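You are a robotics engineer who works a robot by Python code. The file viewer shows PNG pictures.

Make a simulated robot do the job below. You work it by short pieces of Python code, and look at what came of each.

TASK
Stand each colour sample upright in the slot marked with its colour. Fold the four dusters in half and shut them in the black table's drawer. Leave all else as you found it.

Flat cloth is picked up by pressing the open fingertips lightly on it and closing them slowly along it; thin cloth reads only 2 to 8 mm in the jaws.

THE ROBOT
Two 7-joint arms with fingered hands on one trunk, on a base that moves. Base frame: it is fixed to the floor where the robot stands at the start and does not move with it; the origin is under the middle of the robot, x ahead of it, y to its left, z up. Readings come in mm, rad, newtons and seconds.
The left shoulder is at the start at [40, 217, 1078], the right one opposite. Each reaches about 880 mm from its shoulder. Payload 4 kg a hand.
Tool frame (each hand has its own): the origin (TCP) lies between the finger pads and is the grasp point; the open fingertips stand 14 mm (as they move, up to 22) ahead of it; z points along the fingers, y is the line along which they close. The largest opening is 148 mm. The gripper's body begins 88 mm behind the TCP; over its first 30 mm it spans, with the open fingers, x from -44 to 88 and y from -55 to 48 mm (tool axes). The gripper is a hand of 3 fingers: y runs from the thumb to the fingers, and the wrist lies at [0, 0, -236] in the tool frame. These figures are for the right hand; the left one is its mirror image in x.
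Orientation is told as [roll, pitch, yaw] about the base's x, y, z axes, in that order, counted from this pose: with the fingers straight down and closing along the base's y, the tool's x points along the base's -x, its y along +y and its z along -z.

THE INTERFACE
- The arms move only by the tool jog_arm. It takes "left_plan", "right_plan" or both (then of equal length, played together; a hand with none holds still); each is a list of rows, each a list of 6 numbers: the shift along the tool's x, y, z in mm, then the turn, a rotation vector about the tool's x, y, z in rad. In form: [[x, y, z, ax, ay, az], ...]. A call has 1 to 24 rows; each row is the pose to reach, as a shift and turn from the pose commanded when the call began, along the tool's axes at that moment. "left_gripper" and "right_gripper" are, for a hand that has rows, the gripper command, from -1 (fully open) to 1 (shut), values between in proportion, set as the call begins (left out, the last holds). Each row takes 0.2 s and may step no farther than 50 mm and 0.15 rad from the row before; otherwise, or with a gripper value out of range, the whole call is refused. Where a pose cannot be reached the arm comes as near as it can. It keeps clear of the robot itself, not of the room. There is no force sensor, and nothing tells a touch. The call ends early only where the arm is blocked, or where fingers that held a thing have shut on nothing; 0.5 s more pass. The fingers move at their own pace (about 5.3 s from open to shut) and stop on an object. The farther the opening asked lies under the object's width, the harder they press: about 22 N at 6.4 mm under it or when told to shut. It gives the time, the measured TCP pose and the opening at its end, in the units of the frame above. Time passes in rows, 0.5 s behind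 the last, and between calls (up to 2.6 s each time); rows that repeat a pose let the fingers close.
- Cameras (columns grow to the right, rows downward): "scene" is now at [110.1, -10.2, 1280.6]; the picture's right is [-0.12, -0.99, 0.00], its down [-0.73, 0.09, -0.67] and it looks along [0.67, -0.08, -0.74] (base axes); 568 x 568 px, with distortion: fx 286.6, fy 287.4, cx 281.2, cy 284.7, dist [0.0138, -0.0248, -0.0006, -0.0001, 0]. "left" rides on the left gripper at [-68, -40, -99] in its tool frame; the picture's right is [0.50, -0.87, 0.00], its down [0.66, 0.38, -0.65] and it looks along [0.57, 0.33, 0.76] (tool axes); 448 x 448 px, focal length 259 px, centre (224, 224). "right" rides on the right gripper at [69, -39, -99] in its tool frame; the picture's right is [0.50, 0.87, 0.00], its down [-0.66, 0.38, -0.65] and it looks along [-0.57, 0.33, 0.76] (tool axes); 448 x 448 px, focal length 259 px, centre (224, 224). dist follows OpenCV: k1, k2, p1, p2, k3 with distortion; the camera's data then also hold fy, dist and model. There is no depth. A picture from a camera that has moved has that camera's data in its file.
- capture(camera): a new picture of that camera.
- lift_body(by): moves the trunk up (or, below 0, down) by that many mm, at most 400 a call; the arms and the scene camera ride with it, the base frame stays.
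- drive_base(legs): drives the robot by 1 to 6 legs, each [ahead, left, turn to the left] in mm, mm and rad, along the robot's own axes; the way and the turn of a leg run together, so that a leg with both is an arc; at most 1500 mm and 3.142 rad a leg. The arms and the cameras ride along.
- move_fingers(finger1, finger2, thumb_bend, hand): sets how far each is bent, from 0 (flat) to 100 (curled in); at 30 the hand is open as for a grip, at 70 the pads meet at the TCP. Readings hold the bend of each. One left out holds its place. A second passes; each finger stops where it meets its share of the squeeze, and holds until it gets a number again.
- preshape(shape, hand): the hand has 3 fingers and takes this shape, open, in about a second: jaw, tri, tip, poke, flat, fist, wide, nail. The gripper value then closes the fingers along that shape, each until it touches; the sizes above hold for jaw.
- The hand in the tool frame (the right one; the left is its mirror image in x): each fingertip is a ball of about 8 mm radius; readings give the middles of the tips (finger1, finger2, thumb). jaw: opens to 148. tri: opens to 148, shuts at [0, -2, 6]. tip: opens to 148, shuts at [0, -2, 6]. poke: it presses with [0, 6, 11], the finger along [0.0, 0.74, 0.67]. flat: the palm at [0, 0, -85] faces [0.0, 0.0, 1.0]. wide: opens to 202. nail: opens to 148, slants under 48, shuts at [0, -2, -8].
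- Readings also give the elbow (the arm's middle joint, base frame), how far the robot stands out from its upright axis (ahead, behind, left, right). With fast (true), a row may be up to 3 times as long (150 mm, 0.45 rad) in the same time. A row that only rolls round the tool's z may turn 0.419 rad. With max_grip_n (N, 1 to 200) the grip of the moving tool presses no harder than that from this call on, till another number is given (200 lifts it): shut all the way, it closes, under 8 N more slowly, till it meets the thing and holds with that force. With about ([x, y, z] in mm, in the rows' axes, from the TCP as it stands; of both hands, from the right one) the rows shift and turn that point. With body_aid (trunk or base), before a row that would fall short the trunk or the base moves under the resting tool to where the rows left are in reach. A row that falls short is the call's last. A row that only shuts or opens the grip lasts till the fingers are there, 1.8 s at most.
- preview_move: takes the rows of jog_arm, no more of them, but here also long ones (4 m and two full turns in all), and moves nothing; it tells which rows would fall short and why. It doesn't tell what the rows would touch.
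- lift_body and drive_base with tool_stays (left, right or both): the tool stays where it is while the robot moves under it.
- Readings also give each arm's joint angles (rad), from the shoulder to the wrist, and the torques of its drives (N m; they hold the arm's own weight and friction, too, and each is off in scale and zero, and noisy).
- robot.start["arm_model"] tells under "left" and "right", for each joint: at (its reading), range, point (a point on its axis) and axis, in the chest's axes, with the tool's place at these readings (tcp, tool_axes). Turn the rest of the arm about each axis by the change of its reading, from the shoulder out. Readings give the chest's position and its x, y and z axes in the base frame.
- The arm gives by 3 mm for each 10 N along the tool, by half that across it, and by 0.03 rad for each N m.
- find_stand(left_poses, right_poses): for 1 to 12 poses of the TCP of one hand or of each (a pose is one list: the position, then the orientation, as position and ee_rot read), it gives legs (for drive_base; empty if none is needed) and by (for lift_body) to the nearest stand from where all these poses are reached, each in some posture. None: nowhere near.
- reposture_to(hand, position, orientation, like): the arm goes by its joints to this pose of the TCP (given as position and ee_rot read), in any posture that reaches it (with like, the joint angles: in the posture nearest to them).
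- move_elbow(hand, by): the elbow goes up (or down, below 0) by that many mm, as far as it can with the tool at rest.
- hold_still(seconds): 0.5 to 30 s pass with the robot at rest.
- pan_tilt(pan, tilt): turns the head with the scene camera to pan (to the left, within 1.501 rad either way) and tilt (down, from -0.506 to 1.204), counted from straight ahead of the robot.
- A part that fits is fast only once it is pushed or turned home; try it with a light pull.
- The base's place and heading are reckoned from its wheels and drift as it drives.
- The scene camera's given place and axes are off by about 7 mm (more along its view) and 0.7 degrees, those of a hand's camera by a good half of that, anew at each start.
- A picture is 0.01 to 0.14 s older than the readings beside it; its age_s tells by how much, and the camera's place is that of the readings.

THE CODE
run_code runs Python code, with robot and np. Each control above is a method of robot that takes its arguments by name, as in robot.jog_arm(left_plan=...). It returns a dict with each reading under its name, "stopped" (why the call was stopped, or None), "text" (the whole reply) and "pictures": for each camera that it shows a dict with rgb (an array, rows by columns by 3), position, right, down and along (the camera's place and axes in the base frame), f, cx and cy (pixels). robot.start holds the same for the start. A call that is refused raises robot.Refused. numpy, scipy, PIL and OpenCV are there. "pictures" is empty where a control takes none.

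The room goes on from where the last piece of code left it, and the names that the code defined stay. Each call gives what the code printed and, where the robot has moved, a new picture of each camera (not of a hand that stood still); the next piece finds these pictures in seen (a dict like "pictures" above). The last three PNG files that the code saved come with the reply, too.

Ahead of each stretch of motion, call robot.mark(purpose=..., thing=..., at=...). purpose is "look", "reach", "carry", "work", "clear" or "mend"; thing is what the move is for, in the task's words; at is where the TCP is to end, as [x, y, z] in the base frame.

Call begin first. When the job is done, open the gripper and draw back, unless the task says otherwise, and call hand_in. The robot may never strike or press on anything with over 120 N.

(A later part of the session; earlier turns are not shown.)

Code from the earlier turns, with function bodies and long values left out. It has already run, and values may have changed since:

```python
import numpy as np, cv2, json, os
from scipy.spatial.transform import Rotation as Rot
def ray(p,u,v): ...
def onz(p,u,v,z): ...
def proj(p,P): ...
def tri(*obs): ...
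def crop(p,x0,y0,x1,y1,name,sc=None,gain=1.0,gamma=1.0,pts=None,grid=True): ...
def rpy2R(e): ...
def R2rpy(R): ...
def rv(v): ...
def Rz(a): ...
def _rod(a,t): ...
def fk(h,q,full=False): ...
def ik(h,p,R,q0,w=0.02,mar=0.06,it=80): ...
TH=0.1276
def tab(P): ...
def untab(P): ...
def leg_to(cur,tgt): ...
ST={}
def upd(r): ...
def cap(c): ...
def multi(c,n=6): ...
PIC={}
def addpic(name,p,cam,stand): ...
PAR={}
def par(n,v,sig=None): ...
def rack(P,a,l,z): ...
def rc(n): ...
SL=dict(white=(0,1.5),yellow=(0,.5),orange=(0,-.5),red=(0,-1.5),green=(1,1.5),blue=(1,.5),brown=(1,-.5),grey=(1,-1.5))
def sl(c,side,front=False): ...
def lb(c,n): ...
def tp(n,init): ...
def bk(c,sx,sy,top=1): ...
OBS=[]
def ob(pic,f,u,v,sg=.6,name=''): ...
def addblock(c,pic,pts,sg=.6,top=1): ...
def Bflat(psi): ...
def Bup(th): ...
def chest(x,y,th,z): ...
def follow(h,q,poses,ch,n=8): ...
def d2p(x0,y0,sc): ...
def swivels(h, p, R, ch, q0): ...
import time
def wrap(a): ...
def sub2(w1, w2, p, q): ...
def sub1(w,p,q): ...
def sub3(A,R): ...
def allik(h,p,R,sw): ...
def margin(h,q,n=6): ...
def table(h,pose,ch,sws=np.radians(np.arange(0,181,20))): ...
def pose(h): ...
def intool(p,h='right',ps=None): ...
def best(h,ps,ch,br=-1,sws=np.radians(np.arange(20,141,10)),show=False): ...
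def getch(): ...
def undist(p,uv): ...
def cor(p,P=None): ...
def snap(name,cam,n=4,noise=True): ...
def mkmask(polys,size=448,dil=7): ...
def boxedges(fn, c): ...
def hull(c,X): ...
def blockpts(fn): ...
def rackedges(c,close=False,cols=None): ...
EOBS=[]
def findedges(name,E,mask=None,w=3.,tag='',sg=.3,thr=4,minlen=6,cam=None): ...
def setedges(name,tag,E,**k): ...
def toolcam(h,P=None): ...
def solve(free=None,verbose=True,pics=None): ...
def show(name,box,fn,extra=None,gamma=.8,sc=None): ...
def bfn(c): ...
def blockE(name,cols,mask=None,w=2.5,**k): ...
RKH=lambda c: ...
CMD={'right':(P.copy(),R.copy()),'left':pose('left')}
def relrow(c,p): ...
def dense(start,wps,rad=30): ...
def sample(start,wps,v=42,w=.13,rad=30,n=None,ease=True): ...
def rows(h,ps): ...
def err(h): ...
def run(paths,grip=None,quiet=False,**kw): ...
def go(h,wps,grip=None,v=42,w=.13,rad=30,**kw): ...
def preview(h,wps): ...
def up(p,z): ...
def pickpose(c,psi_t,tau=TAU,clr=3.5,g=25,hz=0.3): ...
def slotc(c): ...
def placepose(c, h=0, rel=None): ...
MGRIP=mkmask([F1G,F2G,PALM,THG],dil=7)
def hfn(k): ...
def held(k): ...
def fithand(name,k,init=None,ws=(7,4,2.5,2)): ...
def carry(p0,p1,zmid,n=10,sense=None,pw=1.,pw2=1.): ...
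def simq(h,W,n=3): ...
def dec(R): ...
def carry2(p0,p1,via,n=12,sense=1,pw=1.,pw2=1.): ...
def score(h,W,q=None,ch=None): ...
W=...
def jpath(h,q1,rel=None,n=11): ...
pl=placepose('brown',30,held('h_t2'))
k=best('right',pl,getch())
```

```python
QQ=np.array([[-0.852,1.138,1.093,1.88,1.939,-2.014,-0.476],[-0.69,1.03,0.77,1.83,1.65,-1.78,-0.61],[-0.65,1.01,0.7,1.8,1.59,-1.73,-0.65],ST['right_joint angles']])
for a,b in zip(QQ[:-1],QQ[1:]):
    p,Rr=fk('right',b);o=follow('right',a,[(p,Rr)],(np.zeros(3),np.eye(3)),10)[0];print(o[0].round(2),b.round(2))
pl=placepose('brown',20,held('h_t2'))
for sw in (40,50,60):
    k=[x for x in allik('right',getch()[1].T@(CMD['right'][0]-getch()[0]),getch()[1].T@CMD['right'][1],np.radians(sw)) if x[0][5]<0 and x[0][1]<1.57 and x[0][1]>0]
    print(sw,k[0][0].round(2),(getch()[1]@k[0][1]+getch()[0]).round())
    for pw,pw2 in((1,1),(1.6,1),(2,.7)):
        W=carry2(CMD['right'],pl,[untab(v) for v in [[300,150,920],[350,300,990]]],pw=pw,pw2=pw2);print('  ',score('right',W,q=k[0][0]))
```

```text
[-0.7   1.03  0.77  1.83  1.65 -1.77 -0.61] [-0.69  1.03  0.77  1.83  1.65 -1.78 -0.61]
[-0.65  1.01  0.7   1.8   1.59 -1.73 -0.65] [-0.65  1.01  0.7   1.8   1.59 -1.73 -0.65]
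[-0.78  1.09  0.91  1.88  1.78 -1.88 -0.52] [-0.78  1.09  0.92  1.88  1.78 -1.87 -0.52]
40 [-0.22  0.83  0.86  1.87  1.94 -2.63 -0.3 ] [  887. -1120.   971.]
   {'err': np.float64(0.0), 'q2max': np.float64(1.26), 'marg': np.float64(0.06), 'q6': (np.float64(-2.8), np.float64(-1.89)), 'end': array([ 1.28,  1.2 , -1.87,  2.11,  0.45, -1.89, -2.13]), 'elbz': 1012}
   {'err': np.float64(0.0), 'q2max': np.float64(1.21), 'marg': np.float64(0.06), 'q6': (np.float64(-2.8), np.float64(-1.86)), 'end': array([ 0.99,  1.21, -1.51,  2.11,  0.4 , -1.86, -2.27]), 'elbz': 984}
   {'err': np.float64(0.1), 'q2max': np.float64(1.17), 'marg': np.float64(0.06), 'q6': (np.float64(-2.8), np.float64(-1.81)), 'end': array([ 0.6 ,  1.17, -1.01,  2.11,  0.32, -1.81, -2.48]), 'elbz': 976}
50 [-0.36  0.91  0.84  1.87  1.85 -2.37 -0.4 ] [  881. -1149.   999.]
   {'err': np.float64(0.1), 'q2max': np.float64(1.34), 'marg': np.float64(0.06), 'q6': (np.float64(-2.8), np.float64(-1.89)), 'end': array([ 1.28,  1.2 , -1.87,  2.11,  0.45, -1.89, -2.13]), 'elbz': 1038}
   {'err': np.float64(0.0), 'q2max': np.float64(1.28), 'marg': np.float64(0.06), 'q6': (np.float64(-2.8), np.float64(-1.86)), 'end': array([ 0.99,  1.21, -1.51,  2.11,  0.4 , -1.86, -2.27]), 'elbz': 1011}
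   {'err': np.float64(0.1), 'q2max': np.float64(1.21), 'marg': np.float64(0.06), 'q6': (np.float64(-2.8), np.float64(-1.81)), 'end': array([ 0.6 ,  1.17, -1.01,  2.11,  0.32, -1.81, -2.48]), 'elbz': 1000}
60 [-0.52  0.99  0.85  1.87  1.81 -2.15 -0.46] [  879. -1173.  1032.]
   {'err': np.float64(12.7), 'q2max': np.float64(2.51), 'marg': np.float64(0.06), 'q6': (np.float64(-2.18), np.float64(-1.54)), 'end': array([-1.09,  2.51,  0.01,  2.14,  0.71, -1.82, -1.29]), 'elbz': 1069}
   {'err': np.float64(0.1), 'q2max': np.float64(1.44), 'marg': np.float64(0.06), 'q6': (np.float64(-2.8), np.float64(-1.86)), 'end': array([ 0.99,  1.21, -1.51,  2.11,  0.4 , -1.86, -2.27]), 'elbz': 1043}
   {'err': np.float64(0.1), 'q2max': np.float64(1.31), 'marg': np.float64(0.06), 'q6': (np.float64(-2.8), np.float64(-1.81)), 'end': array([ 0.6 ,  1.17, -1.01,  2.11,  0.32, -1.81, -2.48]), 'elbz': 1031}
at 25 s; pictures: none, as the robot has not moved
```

```python
def handpts(rel=None,thumb=-72):
    X=[[13,8,6,9],[-13,8,6,9],[0,thumb,6,9],[28,16,-5,10],[-28,16,-5,10],[0,thumb-12,-12,10],[41,24,-37,12],[-41,24,-37,12],[0,min(-62,thumb+5),-42,12],[0,0,-105,52],[72,-41,-104,22],[0,0,-170,42],[0,0,-236,68]]
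    if rel: X+=[[*(rel[0]+rel[1]@[i*45,j*25,k*8.6]),0] for i in(-1,0,1) for j in(-1,1) for k in(-1,1)]
    return np.array(X,float)
FILLED=set();ONTAB=set(SL)-{'brown'}
def boxes():
    zt=PAR['zt'][0];d=PAR['rd'];Rr=Rz(PAR['rp'][2]);o=[(rack(PAR,35,0,17),Rr,[35,164,17],'rack'),(rack(PAR,105,0,37),Rr,[35,164,37],'rack')]
    o+=[(slotc(c)+[0,0,17],Rr,[9,25,45],'in '+c) for c in FILLED]+[(np.r_[PAR['b_'+c][:2],zt+9],Rz(PAR['b_'+c][2]),[45,25,9],c) for c in ONTAB]
    o+=[(untab([360,650,zt-15]),Rz(TH),[325,700,15],'table'),(untab([800,500,1000]),Rz(TH),[105,2000,1000],'wall')]
    return o
def clear(W,X,skip=()):
    P=np.array([p+X[:,:3]@R.T for p,R in W]);best=(1e9,)
    for c,Rr,hs,n in boxes():
        if n in skip:continue
        q=np.abs((P-c)@Rr)-hs;d=np.linalg.norm(np.maximum(q,0),axis=2)+np.minimum(q.max(2),0)-X[:,3];i=np.unravel_index(d.argmin(),d.shape)
        if d[i]<best[0]:best=(round(float(d[i]),1),n,int(i[0]),int(i[1]))
    return best
def fol(h,q,W,ch,n=2):
    o=follow(h,q,W,ch,n);Q=np.array([x[0] for x in o]);return Q,max(x[1] for x in o),min(x[3][2] for x in o)
rng=np.random.default_rng(0);ch=getch();X=handpts(held('h_t2'),-47);res=[];t=time.time()
qn=np.array(ST['right_joint angles'])
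for i in range(260):
    via=[untab([rng.uniform(150,450),rng.uniform(-20,300),rng.uniform(860,960)]),untab([rng.uniform(250,470),rng.uniform(200,480),rng.uniform(930,1060)])];pw=np.exp(rng.uniform(-.7,1.2));pw2=np.exp(rng.uniform(-.7,.8))
    W=carry2(CMD['right'],pl,via,pw=pw,pw2=pw2);cl=clear(W,X)
    if cl[0]<14:continue
    Q,e,ez=fol('right',qn,W,ch);res.append((round(min(margin('right',x,7) for x in Q),2),round(e,1),Q[:,1].max().round(2),[tab(v).round() for v in via],round(pw,2),round(pw2,2),Q[-1].round(2)))
res.sort(key=lambda x:x[2]);print(len(res),time.time()-t)
for x in res[:6]:print(x)
```

```text
181 19.645020484924316
(np.float64(0.11), np.float64(0.1), np.float64(1.45), [array([299., 250., 860.]), array([397., 415., 972.])], np.float64(2.53), np.float64(0.5), array([ 0.44,  1.12, -0.79,  2.11,  0.28, -1.77, -2.6 ]))
(np.float64(0.21), np.float64(0.1), np.float64(1.48), [array([241., 273., 879.]), array([447., 243., 968.])], np.float64(3.22), np.float64(0.53), array([ 0.28,  1.01, -0.54,  2.11,  0.22, -1.71, -2.79]))
(np.float64(0.06), np.float64(12.7), np.float64(2.51), [array([341.,  66., 864.]), array([ 254.,  428., 1049.])], np.float64(1.57), np.float64(1.48), array([-1.09,  2.51,  0.01,  2.14,  0.71, -1.82, -1.29]))
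(np.float64(0.06), np.float64(12.7), np.float64(2.51), [array([313., 279., 942.]), array([251., 440., 934.])], np.float64(1.99), np.float64(0.65), array([-1.09,  2.51,  0.01,  2.14,  0.71, -1.82, -1.29]))
(np.float64(0.06), np.float64(12.7), np.float64(2.51), [array([335., 103., 960.]), array([ 466.,  392., 1015.])], np.float64(1.84), np.float64(0.89), array([-1.09,  2.51,  0.01,  2.14,  0.71, -1.82, -1.29]))
(np.float64(0.06), np.float64(12.7), np.float64(2.51), [array([191., 211., 913.]), array([ 318.,  336., 1046.])], np.float64(2.93), np.float64(0.85), array([-1.09,  2.51,  0.01,  2.14,  0.71, -1.82, -1.29]))
at 25 s; pictures: none, as the robot has not moved
```

```python
def search(h,q,p0,p1,X,vias,N=80,minclr=14,sense=1,pws=(-.3,1.2),pw2s=(-.7,.4),skip=(),ch=None,qend=None):
    ch=ch or getch();res=[]
    for i in range(N):
        via=[untab([rng.uniform(*b) for b in v]) for v in vias];pw=np.exp(rng.uniform(*pws));pw2=np.exp(rng.uniform(*pw2s))
        W=carry2(p0,p1,via,pw=pw,pw2=pw2,sense=sense,n=14);cl=clear(W[1:-1],X,skip)
        if cl[0]<minclr:continue
        Q,e,ez=fol(h,q,W,ch,1);mg=min(margin(h,x,7) for x in Q);L=np.linalg.norm(np.diff([p0[0]]+[w[0] for w in W],axis=0),axis=1).sum();J=np.abs(np.diff(np.r_[[q],Q],axis=0)).max(1).sum()
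        sc=3*min(mg,.3)+3*min(1.57-Q[:,1].max(),.25)-e-L/1500-J/10-max(0,960-ez)/100
        res.append((sc,W,dict(mg=round(mg,2),e=round(e,1),q2=Q[:,1].max().round(2),L=round(L),J=round(J,1),ez=round(ez),cl=cl,via=[tab(v).round() for v in via],pw=round(pw,2),pw2=round(pw2,2),end=Q[-1].round(2))))
    res.sort(key=lambda x:-x[0]);print(len(res),res[0][2]);return res[0][1],res[0][2]
qs=[x for x in allik('right',ch[1].T@(CMD['right'][0]-ch[0]),ch[1].T@CMD['right'][1],np.radians(55)) if x[0][5]<0 and 0<x[0][1]<1.57][0]
print(qs[0],(ch[1]@qs[1]+ch[0]),ST['right_elbow'])
W,inf=search('right',qs[0],CMD['right'],pl,X,[[(250,420),(50,300),(860,940)],[(330,470),(230,400),(940,1030)]],N=150)
```

```text
[-0.436  0.951  0.842  1.872  1.828 -2.26  -0.431] [  879.618 -1161.47   1014.956] [875.0, -1197.0, 1082.0]
73 {'mg': np.float64(0.06), 'e': np.float64(0.0), 'q2': np.float64(1.24), 'L': 309, 'J': np.float64(3.8), 'ez': 1015, 'cl': (18.9, 'rack', 11, 16), 'via': [array([308.,  55., 900.]), array([452., 244., 977.])], 'pw': np.float64(2.91), 'pw2': np.float64(1.24), 'end': array([ 0.5 ,  1.14, -0.88,  2.11,  0.3 , -1.78, -2.55])}
at 25 s; pictures: none, as the robot has not moved
```

```python
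cand={}
for sw in (60,64):
    qs=[x for x in allik('right',ch[1].T@(CMD['right'][0]-ch[0]),ch[1].T@CMD['right'][1],np.radians(sw)) if x[0][5]<0 and 0<x[0][1]<1.57][0]
    print(sw,(ch[1]@qs[1]+ch[0]))
    cand[sw]=search('right',qs[0],CMD['right'],pl,X,[[(250,450),(20,300),(860,940)],[(330,500),(200,400),(930,1030)]],N=200)
```

```text
60 [  878.585 -1172.813  1031.859]
85 {'mg': np.float64(0.08), 'e': np.float64(0.1), 'q2': np.float64(1.23), 'L': 309, 'J': np.float64(4.0), 'ez': 981, 'cl': (19.6, 'rack', 11, 16), 'via': [array([421., 144., 935.]), array([445., 227., 978.])], 'pw': np.float64(2.59), 'pw2': np.float64(0.58), 'end': array([ 0.25,  0.98, -0.48,  2.11,  0.2 , -1.69, -2.84])}
64 [  878.283 -1180.905  1046.014]
73 {'mg': np.float64(0.2), 'e': np.float64(0.1), 'q2': np.float64(1.28), 'L': 312, 'J': np.float64(4.1), 'ez': 997, 'cl': (19.7, 'rack', 11, 16), 'via': [array([395., 128., 899.]), array([367., 213., 982.])], 'pw': np.float64(2.46), 'pw2': np.float64(0.52), 'end': array([ 0.28,  1.01, -0.54,  2.11,  0.22, -1.71, -2.79])}
at 25 s; pictures: none, as the robot has not moved
```

```python
r=upd(robot.move_elbow(hand='right',by=-36));print(ST['right_joint angles'],ST['right_elbow'],err('right'))
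W=cand[64][0];print(score('right',W))
pr=robot.preview_move(right_plan=rows('right',W));print(pr['text'])
if pr['text'].startswith('every'):
    go('right',W,w=.145,rad=6)
    print(ST['right_elbow'],ST['right_fingertips'])
```

```text
[-0.613, 1.023, 0.881, 1.881, 1.805, -2.059, -0.485] [875.0, -1182.0, 1048.0] [ 0.034  0.033  0.439 -0.003  0.    -0.005]
{'err': np.float64(0.0), 'q2max': np.float64(1.27), 'marg': np.float64(0.16), 'q6': (np.float64(-2.71), np.float64(-1.72)), 'end': array([ 0.29,  1.02, -0.55,  2.12,  0.23, -1.72, -2.78]), 'elbz': 993}
every row is in reach
right fingertips at the last pose, as now bent (base frame): [[1269.0, -774.0, 977.0], [1264.0, -775.0, 952.0], [1262.0, -714.0, 964.0]]
right t 32.4 pos [1259.0, -761.9, 966.1] err [-0.175 -0.05  -0.12   0.002 -0.002 -0.003] w 46.3 q [ 0.4   1.12 -0.74  2.14  0.28 -1.77 -2.62] chestz 1197.6
[999.0, -1063.0, 1043.0] [[11.4, 12.5, 6.0], [-12.6, 11.9, 6.7], [-0.2, -47.3, 8.9]]
at 32 s; pictures: scene, right
```

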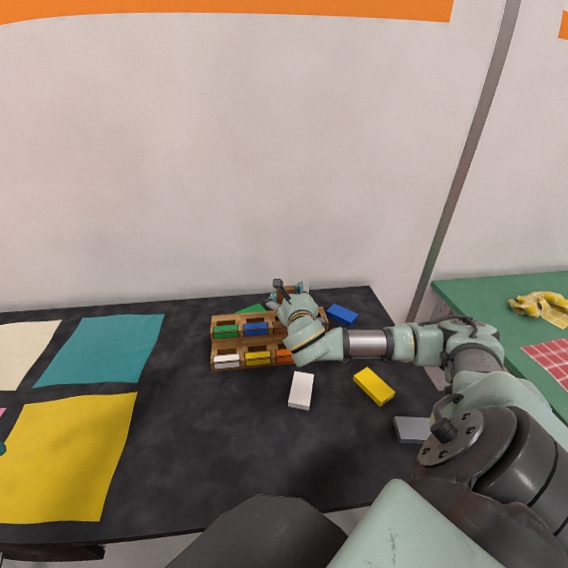

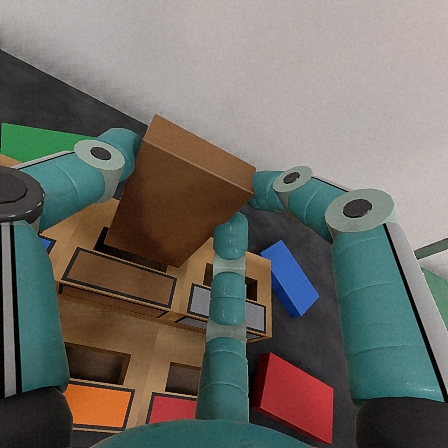

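```python
R9=snap('R9','right',n=6)
fithand('R9','h_brown',PAR['h_t2'],ws=(3,2))
crop(R9,40,180,290,430,'b.png',gamma=.6)
def heldmask(k): return mkmask([hull(toolcam('right'),blockpts(hfn(k)))],dil=5)
c=cor(R9)
show('R9',(40,180,340,448),'a.png',gamma=.6,extra=[proj(c,[sl(k,'L')(PAR),sl(k,'R')(PAR),sl(k,'R',1)(PAR),sl(k,'L',1)(PAR)]) for k in('brown','grey','red','orange')]+[proj(c,[lb(k,n)(PAR) for n in('FL','FR','BR','BL')]) for k in('brown','grey','red','orange')]+[hull(c,blockpts(bfn(k))) for k in('red','blue')])
```

```text
h_brown 4 [-23.676 -19.206  13.885   0.033   0.247   0.009] [ 1.9 14.2  0.5] +- [0.367 0.368 0.526 0.012 0.004 0.008]
at 32 s; pictures: b.png, a.png
```

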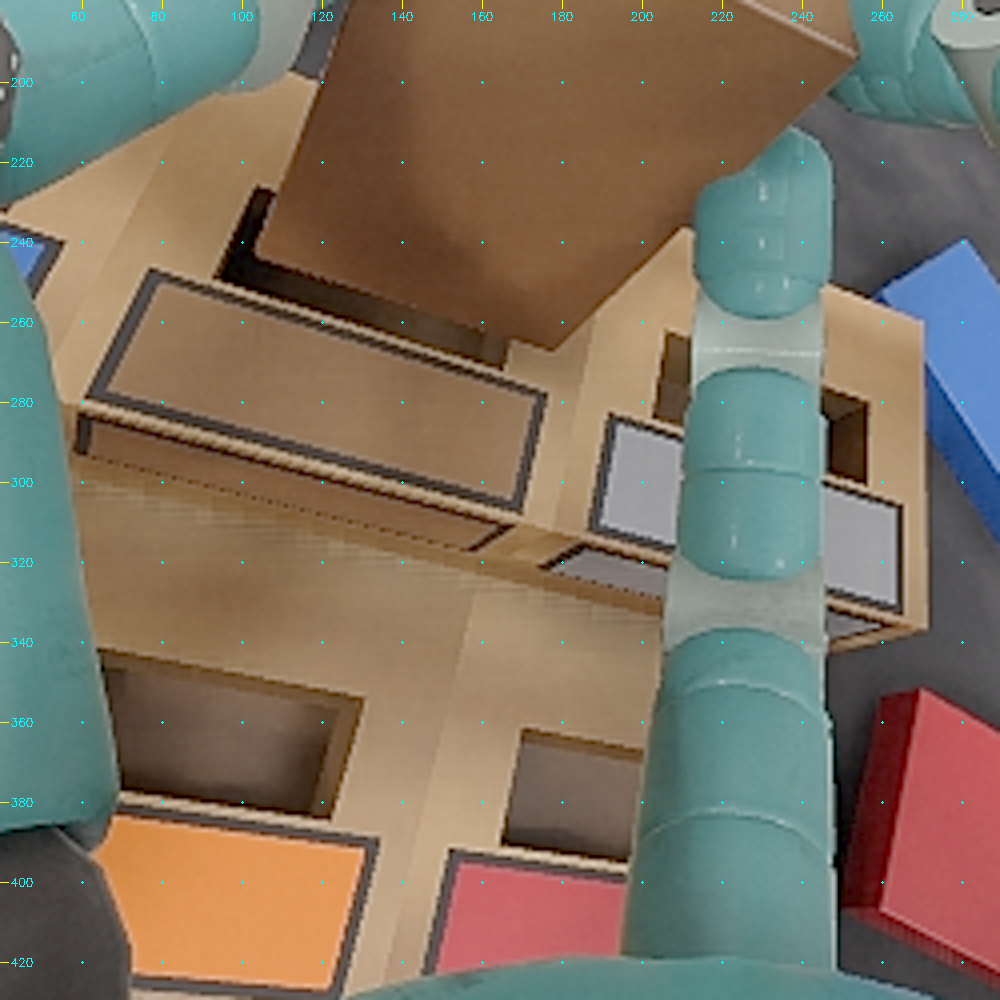

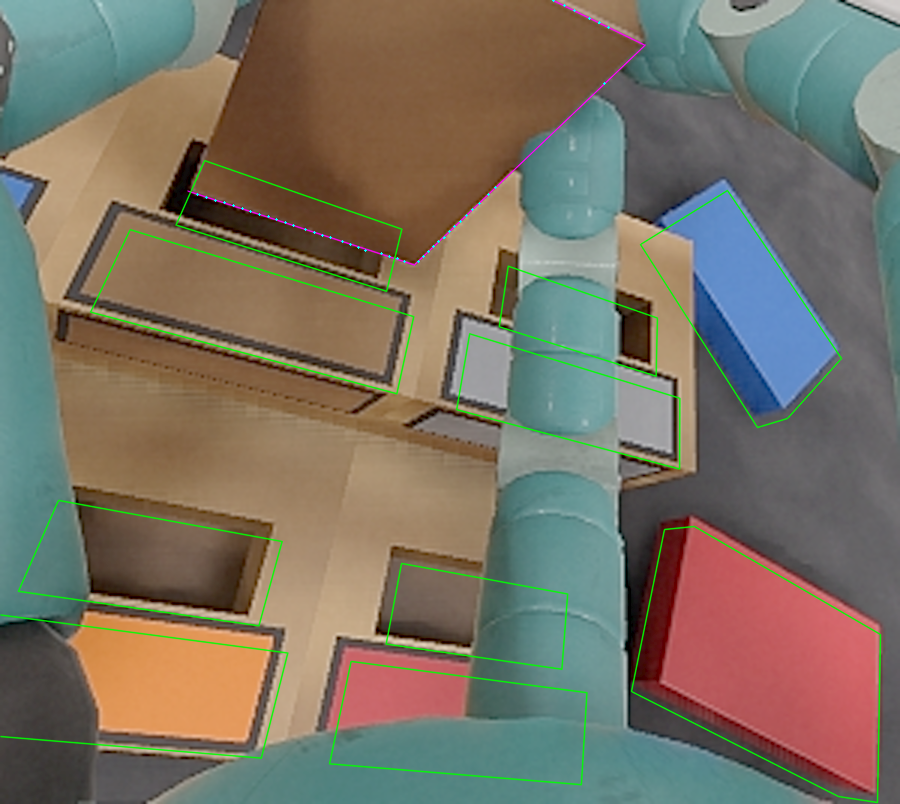

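```python
g=d2p(40,180,4)
for f,X_,Y_ in [(sl('brown','L',1),215,277),(sl('brown','R',1),501,368),(sl('brown','L'),256,186),(lb('brown','BL'),158,280),(lb('brown','BR'),536,402),(lb('brown','FR'),514,499),(lb('brown','FL'),99,391),(sl('grey','L'),666,329),(sl('grey','R'),870,402),(sl('grey','R',1),866,482),(sl('grey','L',1),653,414),(lb('grey','BL'),615,423),(lb('grey','BR'),895,510),(lb('grey','FR'),897,602),(lb('grey','FL'),601,520),(sl('orange','R'),364,696),(sl('orange','R',1),329,818),(lb('orange','BR'),366,848),(lb('orange','FR'),330,989),(sl('red','L'),523,729),(sl('red','L',1),501,844),(lb('red','BL'),457,862),(rc('ubR'),923,322),(rc('ufR'),928,630)]: ob('R9',f,*g(X_,Y_),.5)
# far, low-resolution views count less for the slot size
for i,o in enumerate(OBS):
    if o[0] in('S2','S3','R2','R3') and o[4]=='': OBS[i]=(o[0],o[1],o[2],max(o[3],1.2),o[4])
for e in EOBS:
    if e['pic']=='S4' or (e['pic']=='R4' and e['tag']=='rack'): e['sg']*=2
solve(verbose=False)
def rackedges(c,close=False,cols=None):
    E=[]
    for s_ in 'LR':
        E+=[(rc('ft'+s_),rc('st'+s_),0),(rc('uf'+s_),rc('ub'+s_),0)]
    E+=[(rc('ubL'),rc('ubR'),0)]
    for k in cols or SL:
        if k not in FILLED:
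            m=(slotc(k),-1);E+=[(sl(k,'L'),sl(k,'R'),m),(sl(k,'L'),sl(k,'L',True),m),(sl(k,'R'),sl(k,'R',True),m)]
            if close:E+=[(sl(k,'L',1),sl(k,'R',1),m)]
        if close:
            m=(lb(k,'FL')(PAR)+lb(k,'BR')(PAR))/2
            E+=[(lb(k,a),lb(k,b),(m,1)) for a,b in[('FL','FR'),('BL','BR'),('FL','BL'),('FR','BR')]]
    return E
for it in range(2):
    mk=MGRIP|heldmask('h_brown');c=cor(R9)
    print(setedges('R9','rack',rackedges(c,True,['brown','grey','red','orange','blue']),mask=mk,w=1.5),blockE('R9',['red','blue','green'],mk|mkmask([RKH(c)]),w=2.5))
    solve(verbose=it==1)
fithand('R9','h_brown',ws=(4,3,2))
show('R9',(40,100,340,448),'a.png',gamma=.6)
```

```text
23 [3, 5, 1]
24 [3, 5, 1]
scene [-7.232 -2.541 -5.272  0.007 -0.006 -0.005] +- [1.949 1.894 1.198 0.002 0.002 0.001]
right [ 1.697  3.484  6.734  0.    -0.003 -0.003] +- [0.284 0.455 0.847 0.001 0.001 0.001]
left [ 1.31  -0.527  1.049  0.     0.001 -0.001] +- [1.761 1.716 2.483 0.004 0.004 0.004]
st0 [ 7.408 -2.907 -0.012] +- [2.692 1.954 0.006]
zt [800.388] +- [0.857]
rp [1158.341 -712.916    0.129] +- [0.635 0.395 0.001]
rd [327.8    69.83  140.099  33.682  73.696  81.818  50.956  19.282  44.678 114.68 ] +- [0.638 0.194 0.485 0.396 0.313 0.166 0.184 0.133 0.36  0.442]
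lab [65.206  3.02  22.091  0.   ] +- [0.179 0.333 0.336 3.   ]
bd [89.94  49.903 17.232] +- [0.188 0.111 0.097]
b_grey [  978.252 -1029.416     1.512] +- [1.151 1.034 0.015]
b_yellow [1089.546 -962.225   -2.566] +- [0.588 0.41  0.003]
b_red [1226.777 -950.403   -1.685] +- [0.638 0.381 0.003]
b_brown [ 1195.148 -1060.604    -2.938] +- [0.627 0.377 0.002]
b_blue [1357.54  -930.478   -2.244] +- [0.787 0.465 0.005]
b_white [1078.721 -782.607   -0.202] +- [0.589 0.451 0.006]
st1 [ 0.035 -0.993 -0.002] +- [0.428 0.435 0.001]
b_orange [1414.18  -789.762    1.615] +- [1.715 1.214 0.028]
b_green [1360.216 -635.24     2.148] +- [2.149 3.039 0.014]
h_t [-26.413 -17.835  13.877   0.02    0.194  -0.   ] +- [0.55  0.242 0.94  0.006 0.004 0.003]
h_t2 [-26.253 -17.535  14.828   0.033   0.24    0.011] +- [0.566 0.244 0.958 0.006 0.004 0.003]
h_brown [-25.662 -18.111  13.305   0.032   0.248   0.007] +- [0.619 0.444 1.039 0.012 0.004 0.008]
n 353 median 0.26 outliers 0
h_brown 4 [-25.616 -18.15   13.242   0.032   0.248   0.007] [ 1.8 14.2  0.4] +- [0.367 0.386 0.527 0.012 0.004 0.008]
at 32 s; pictures: a.png
```

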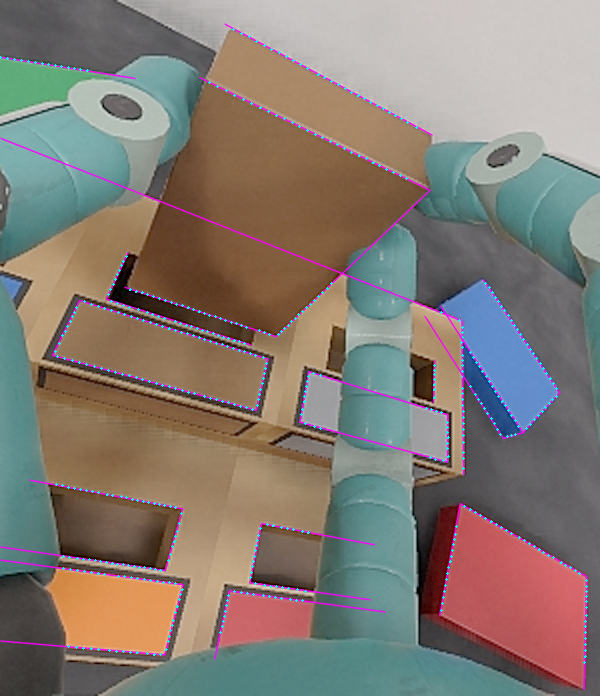

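```python
def boxedges(fn,c):
    V={(i,j,k):fn(i,j,k) for i in(-1,1) for j in(-1,1) for k in(0,1)};X={k:f(PAR) for k,f in V.items()};C=np.mean(list(X.values()),0);out=[]
    def vis(ax,val):
        fc=np.mean([x for k,x in X.items() if k[ax]==val],0);n=(fc-C)/np.linalg.norm(fc-C);d=c['position']-fc;return n@d/np.linalg.norm(d)
    ks=list(V)
    for a in ks:
        for b in ks:
            df=[i for i in range(3) if a[i]!=b[i]]
            if a<b and len(df)==1:
                v=[vis(i,a[i]) for i in range(3) if i!=df[0]]
                if max(v)>.17 and not(.015<min(v)<.17): out.append((V[a],V[b],0))
    return out
fithand('R7','h_t',ws=(2,));fithand('R8','h_t2',ws=(2,));fithand('R9','h_brown',ws=(3,2))
def offs(name,c,k):
    # held block against the slot as seen in this picture: lower end (a,l,h), and turn (deg about a,l,up)
    cw=cor(PIC[name]);ctl=toolcam('right');Mw=np.array([cw['right'],cw['down'],cw['along']]).T;Mt=np.array([ctl['right'],ctl['down'],ctl['along']]).T;Rt=Mw@Mt.T;Pt=cw['position']-Rt@ctl['position']
    c0,M=held(k);B=Rt@M;E=Pt+Rt@c0-B[:,0]*PAR['bd'][0]/2;Rr=Rz(PAR['rp'][2])
    return Rr.T@(E-slotc(c)),np.degrees(Rr.T@Rot.from_matrix(B@Bup(PAR['rp'][2]).T).as_rotvec()),E,B
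def aim(name,c,k,h,da=0,dl=0):
    o,a,E,B=offs(name,c,k);D=Bup(PAR['rp'][2])@B.T;P,R=CMD['right']
    return rack(PAR,da,dl,0)-rack(PAR,0,0,0)+slotc(c)+[0,0,h]+D@(P-E),D@R
print(offs('R9','brown','h_brown')[:2])
go('right',[aim('R9','brown','h_brown',3.5)],v=12)
def look_slot(name,c,k,others=()):
    p=snap(name,'right',n=6);fithand(name,k+'_'+name,PAR[k],ws=(3,2));PAR[k]=PAR[k+'_'+name].copy();kk=k+'_'+name
    for it,w in enumerate((3,1.5,1.5)):
        cc=cor(p);mk=MGRIP|heldmask(kk)|mkmask([hull(cc,np.array([slotc(f)+Rz(PAR['rp'][2])@[i*9,j*25,z] for i in(-1,1) for j in(-1,1) for z in(0,62)])) for f in FILLED if f!=c])
        n=setedges(name,'rack',rackedges(cc,True),mask=mk,w=w);blockE(name,others,mk|mkmask([RKH(cc)]),w=2.5)
        solve(free=['n_'+name],pics=[name],verbose=False)
    o=offs(name,c,kk);print(name,'edges',n,'n',PAR['n_'+name],'offset a,l,h',o[0],'turn',o[1]);return kk
kk=look_slot('R10','brown','h_brown',['red','blue'])
solve(verbose=['right','rd','rp','bd']);print(offs('R10','brown',kk)[:2])
show('R10',(60,200,220,330),'a.png',gamma=.6);crop(PIC['R10'],60,200,220,330,'b.png',gamma=.6,grid=False)
```

```text
h_t 6 [-26.422 -17.837  13.886   0.021   0.194  -0.   ] [ 1.2 11.1 -0. ] +- [0.265 0.076 0.357 0.006 0.004 0.002]
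h_t2 6 [-26.279 -17.533  14.847   0.032   0.24    0.011] [ 1.8 13.7  0.6] +- [0.291 0.081 0.388 0.006 0.004 0.002]
h_brown 6 [-26.126 -17.478  14.028   0.043   0.244   0.014] [ 2.5 14.   0.8] +- [0.286 0.081 0.379 0.006 0.004 0.002]
(array([-3.368, -3.808, 17.842]), array([ 0.054, -0.138,  0.554]))
right t 33.2 pos [1262.2, -757.5, 952.3] err [ 0.402 -0.052  0.102  0.004 -0.002 -0.002] w 46.3 q [ 0.4   1.09 -0.76  2.1   0.25 -1.76 -2.62] chestz 1197.6
h_brown_R10 6 [-25.903 -17.688  13.628   0.044   0.245   0.018] [ 2.5 14.   1. ] +- [0.28  0.088 0.375 0.006 0.004 0.002]
R10 edges 25 n [ 0.151 -0.15   0.127  0.     0.    -0.   ] offset a,l,h [0.052 0.397 4.792] turn [ 0.19  -0.165  0.158]
right [ 1.702  3.355  6.851  0.    -0.003 -0.003] +- [0.269 0.387 0.753 0.001 0.001 0.001]
rp [1158.386 -712.816    0.129] +- [0.599 0.314 0.001]
rd [327.829  69.901 140.133  33.68   73.695  81.825  51.063  19.365  44.772 114.764] +- [0.592 0.173 0.447 0.343 0.293 0.156 0.161 0.099 0.341 0.41 ]
bd [89.964 49.876 17.289] +- [0.166 0.102 0.091]
n 394 median 0.27 outliers 0
(array([0.121, 0.391, 4.723]), array([ 0.166, -0.127,  0.136]))
at 33 s; pictures: scene, right, a.png, b.png
```

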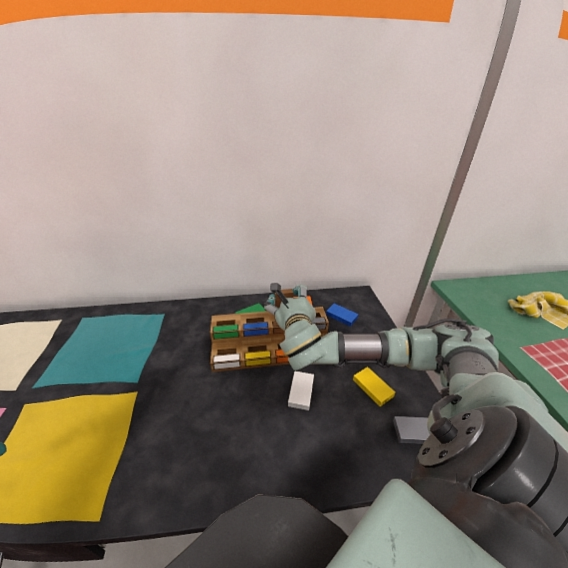

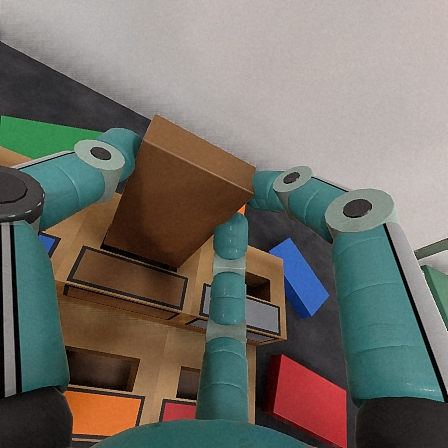

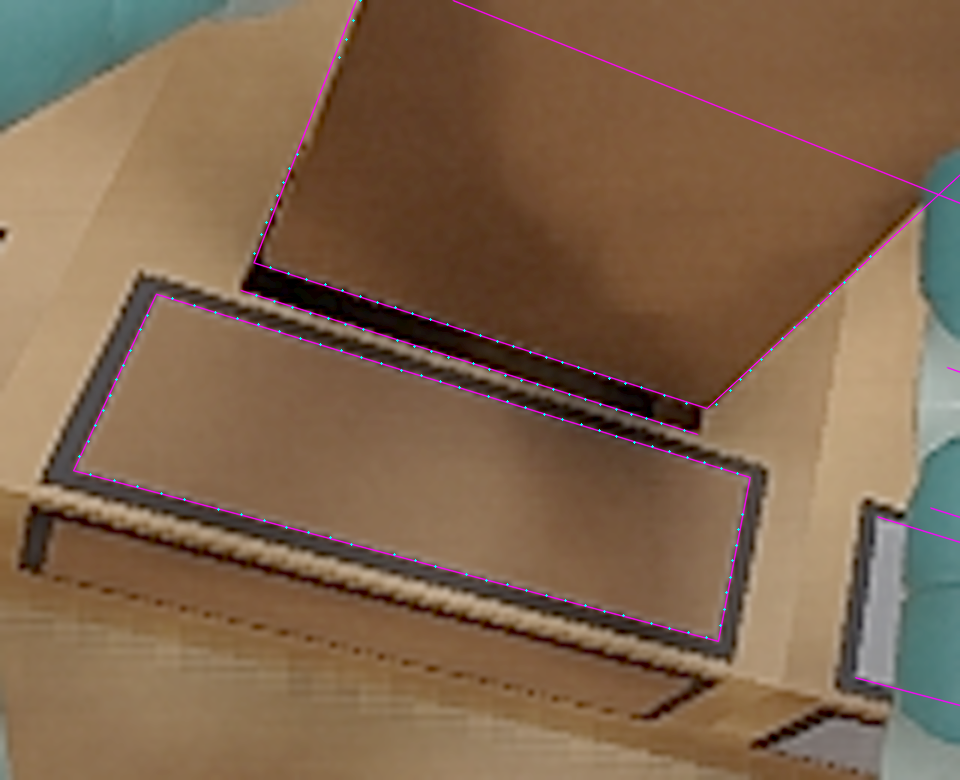

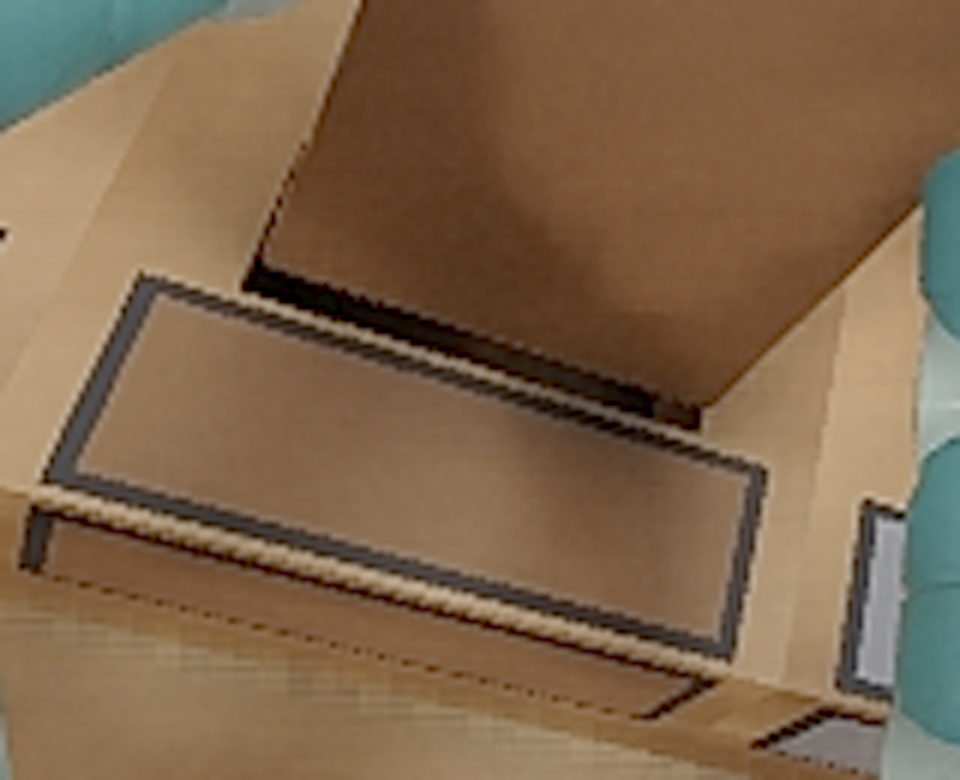

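```python
c=cor(R9);T=sl('orange','R')(PAR);print(proj(c,[T-[0,0,z] for z in(0,20,24,28,32)]))
crop(R9,100,335,145,395,'b.png',gamma=.6,pts=proj(c,[T-[0,0,z] for z in(0,20,24,28,32)]))
print(offs('R10','brown','h_brown_R10')[:2])
go('right',[aim('R10','brown','h_brown_R10',-7,dl=.15)],v=5)
kk=look_slot('R11','brown','h_brown',['red','blue'])
crop(PIC['R11'],60,200,220,330,'a.png',gamma=.6,grid=False)
```

```text
[[130.868 353.847]
 [124.779 356.564]
 [123.664 357.062]
 [122.579 357.545]
 [121.525 358.016]]
(array([0.121, 0.391, 4.723]), array([ 0.166, -0.127,  0.136]))
right t 34.3 pos [1262.3, -757.2, 940.2] err [ 0.007 -0.36   0.327 -0.002 -0.001  0.002] w 46.3 q [ 0.4   1.07 -0.77  2.07  0.22 -1.75 -2.61] chestz 1197.6
h_brown_R11 6 [-25.943 -17.602  14.263   0.043   0.25    0.014] [ 2.5 14.3  0.8] +- [0.282 0.095 0.379 0.006 0.004 0.003]
R11 edges 25 n [ 0.123 -0.05   0.165  0.     0.    -0.   ] offset a,l,h [ 1.111  0.316 -7.472] turn [-0.06  -0.331 -0.355]
at 34 s; pictures: scene, right, b.png, a.png
```

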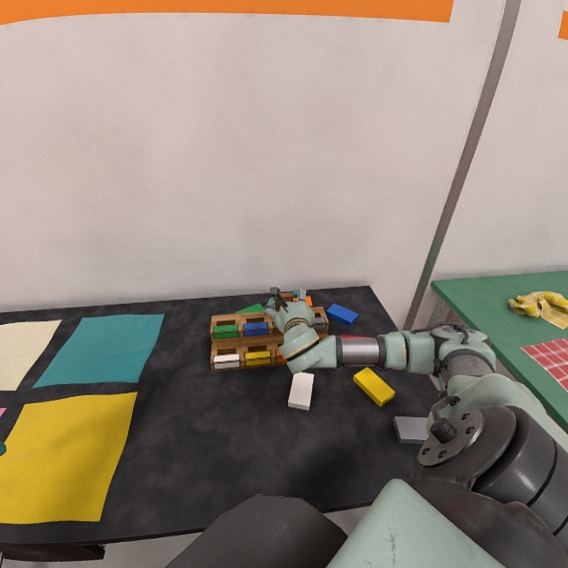

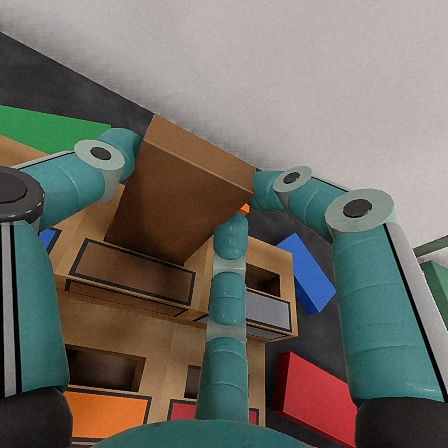

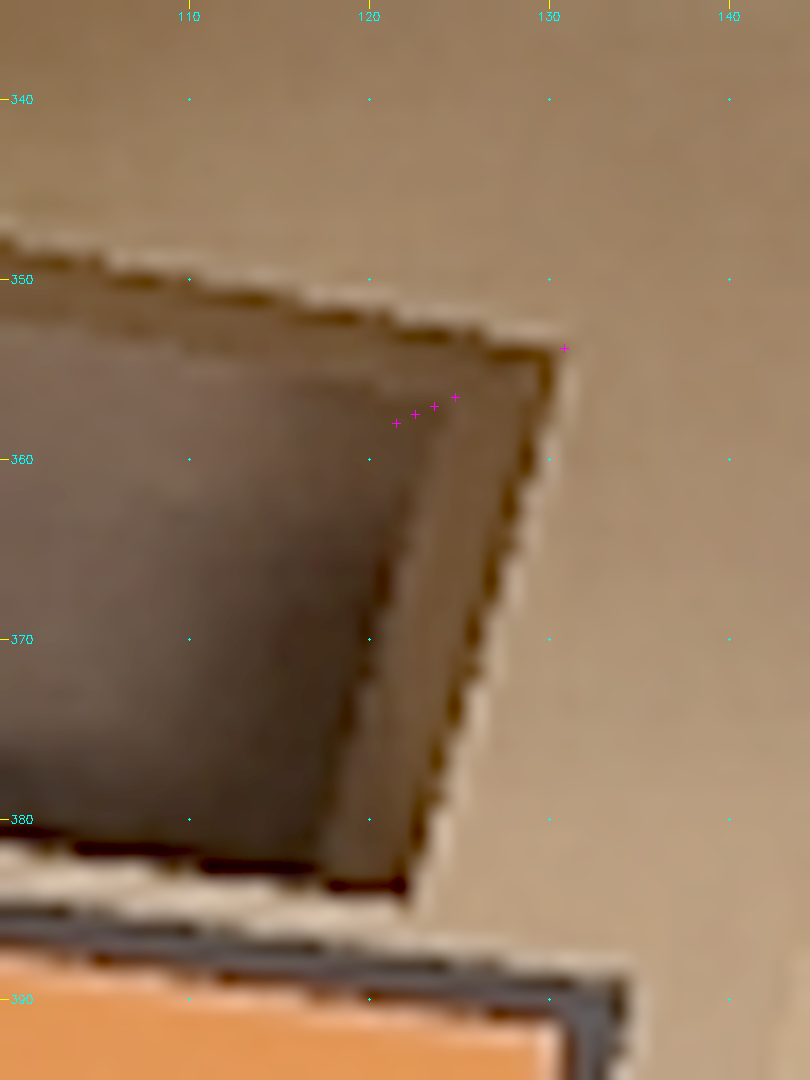

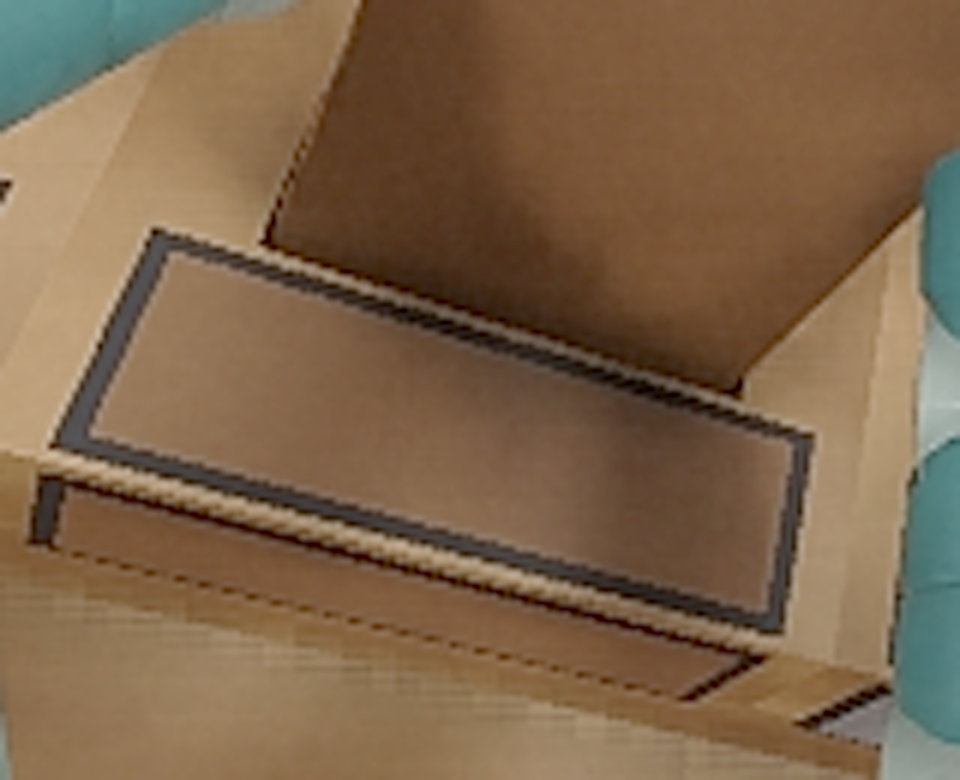

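```python
P_,R_=CMD['right'];t0=ST['right_joint torques']
go('right',[(P_+Rz(PAR['rp'][2])@[-.3,0,-15.5],R_)],v=8)
print(t0,ST['right_joint torques'],ST['right_fingertips'])
R12=snap('R12','right',noise=False)
d=np.abs(R12['rgb'].astype(int)-PIC['R11']['rgb']).sum(2)
crop(np.hstack([PIC['R11']['rgb'][100:230,120:280],R12['rgb'][100:230,120:280]]),0,0,320,130,'a.png',gamma=.7)
fithand('R12','h_t3',PAR['h_brown_R11'],ws=(2,))
```

```text
right t 35.1 pos [1261.9, -757.6, 925.9] err [ 1.132  0.017 -0.09  -0.002 -0.001  0.003] w 46.3 q [ 0.38  1.06 -0.79  2.04  0.18 -1.73 -2.59] chestz 1197.6
[10.16, 10.1, 6.33, 3.2, -1.03, -0.42, 0.24] [9.53, 10.83, 5.71, 2.68, -0.71, -0.35, 0.25] [[11.4, 12.5, 6.0], [-12.6, 11.9, 6.7], [-0.2, -47.3, 8.9]]
h_t3 5 [-25.166 -17.883  13.103   0.053   0.252   0.022] [ 3.  14.4  1.2] +- [0.294 0.122 0.496 0.009 0.007 0.003]
at 35 s; pictures: scene, right, a.png
```

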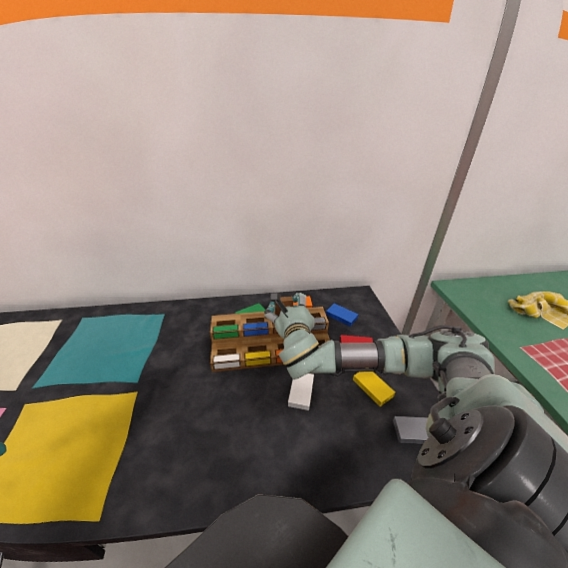

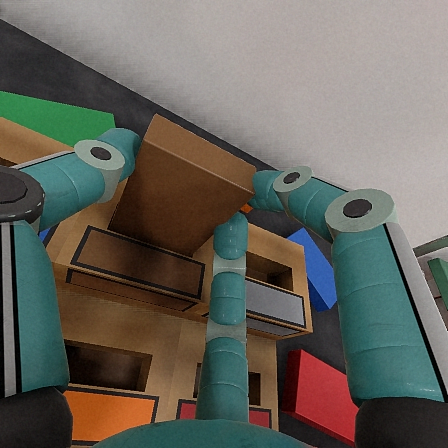

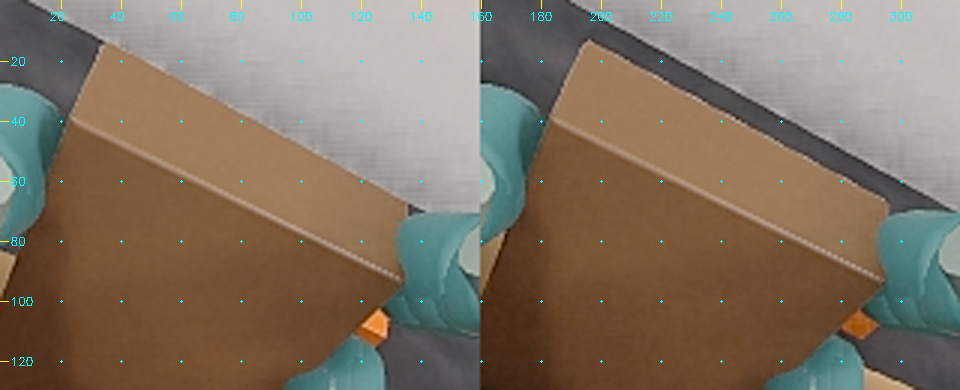

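```python
robot.mark(purpose='clear',thing='brown colour sample',at=(CMD['right'][0]+[-40,0,10]).round().tolist())
r=upd(robot.move_fingers(finger1=60,finger2=60,thumb_bend=38,hand='right'));print({k:r[k] for k in r if k.startswith('right_')},r['time'])
FILLED.add('brown')
print(err('right'))
```

```text
{'right_position': [1261.5, -757.7, 925.3], 'right_ee_rot': [0.082, 1.325, -2.981], 'right_grip_width': 70.8, 'right_shape': 'fingers', 'right_bend': [60.0, 60.0, 40.0], 'right_fingertips': [[21.5, 13.0, 6.1], [-23.3, 14.8, 5.8], [0.4, -68.7, 6.5]], 'right_joint angles': [0.38, 1.054, -0.791, 2.039, 0.18, -1.728, -2.588], 'right_joint torques': [10.64, 10.57, 5.19, 3.88, -0.71, -0.31, 0.25], 'right_elbow': [993.0, -1051.0, 1022.0]} 36.6
[ 0.451  0.071 -0.339 -0.002 -0.001  0.002]
at 37 s; pictures: scene, right
```

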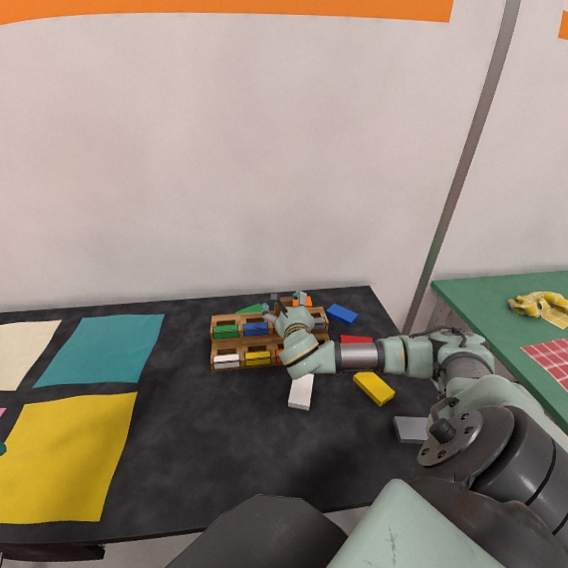

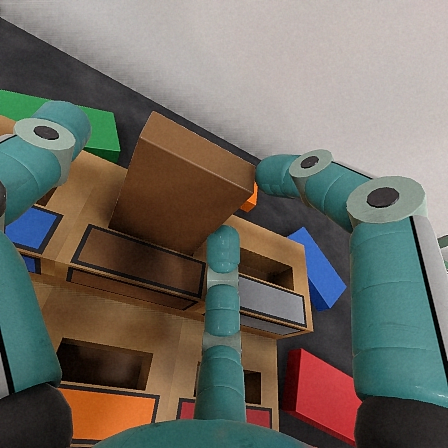

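```python
TAU=np.radians(10.5)
def pickpose(c,psi_t,tau=None,g=24,hz=0.3,side=-2.5):
    tau=tau or TAU;b=PAR['b_'+c];psi=b[2] if np.cos(b[2]-TH-np.radians(psi_t))>0 else b[2]+np.pi
    B=Bflat(psi);Rr=rv([0,-tau,0]);f1=Rr@np.array([22,13,6.]);t=np.array([g-Rr[0,2]*6,25-side,-8-hz-f1[2]])
    return np.array([b[0],b[1],PAR['zt'][0]])+B@t,B@Rr
def opts(thumb=-69):
    X=handpts(None,thumb);X[:2,:2]=[[22,13],[-22,13]];X[3:5,:2]=[[36,21],[-36,21]];X[6:8,:2]=[[46,27],[-46,27]];return X
def tshift(p,d): return (p[0]+p[1]@np.array(d,float),p[1])
REL0=(np.array([-25.,-18,13.]),rv([.035,.22,.012]))
def plan_next(c,psi,vias,N=100,hov=60):
    p0=CMD['right'];r1=tshift(p0,[0,3,-4]);r2=tshift(p0,[4,3,-35]);pk=pickpose(c,psi);ch=getch()
    q=fol('right',np.array(ST['right_joint angles']),[r1,r2],ch)[0][-1]
    W,inf=search('right',q,r2,up(pk,hov),opts(),vias,N=N,sense=-1,pws=(-1,.4),pw2s=(-.5,.8),minclr=12)
    W=[r1,r2]+W+[up(pk,24)];Q,e,ez=fol('right',np.array(ST['right_joint angles']),W+[pk,up(pk,45)],ch);print('at pick',Q[-2].round(2),round(e,1),'clear',clear(W[1:],opts(),skip=[c]))
    return W,Q[-1],pk
W,qp,pk=plan_next('grey',259,[[(280,430),(150,330),(900,1000)],[(130,300),(20,150),(870,950)]])
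ONTAB.discard('grey')
W2,inf=search('right',qp,up(pk,45),placepose('grey',15,REL0),handpts(REL0,-47),[[(140,330),(20,200),(870,960)],[(330,460),(150,260),(950,1030)]],N=100)
ONTAB.add('grey')
```

```text
93 {'mg': np.float64(0.15), 'e': np.float64(0.1), 'q2': np.float64(1.26), 'L': 417, 'J': np.float64(3.0), 'ez': 1013, 'cl': (43.9, 'in brown', 0, 2), 'via': [array([344., 248., 942.]), array([278.,  60., 879.])], 'pw': np.float64(0.92), 'pw2': np.float64(1.5), 'end': array([-0.91,  0.59,  1.22,  2.32,  2.24, -2.37, -1.61])}
at pick [-0.77  0.47  1.09  2.24  2.04 -2.39 -1.76] 0.0 clear (22.2, 'in brown', 0, 0)
72 {'mg': np.float64(0.18), 'e': np.float64(0.1), 'q2': np.float64(1.33), 'L': 426, 'J': np.float64(3.6), 'ez': 1010, 'cl': (15.8, 'rack', 11, 16), 'via': [array([272., 195., 884.]), array([386., 250., 984.])], 'pw': np.float64(1.73), 'pw2': np.float64(0.66), 'end': array([-0.09,  1.16, -0.24,  2.11,  0.11, -1.47, -2.75])}
at 37 s; pictures: none, as the robot has not moved
```

```python
def pgo(h,W,**k):
    pr=robot.preview_move(**{h+'_plan':rows(h,W if len(W)<=24 else W[::-2][::-1])})
    if not pr['text'].startswith('every'): print(pr['text']);return None
    return go(h,W,**k)
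robot.mark(purpose='reach',thing='grey colour sample',at=pk[0].round().tolist())
pgo('right',W,w=.145,rad=8)
```

```text
right t 41.2 pos [948.9, -1052.6, 842.9] err [-0.341  0.454 -0.426  0.002  0.002  0.001] w 70.8 q [ 0.5   2.09 -1.71  2.28  1.33 -0.31 -1.96] chestz 1198.5
at 41 s; pictures: scene, right
```

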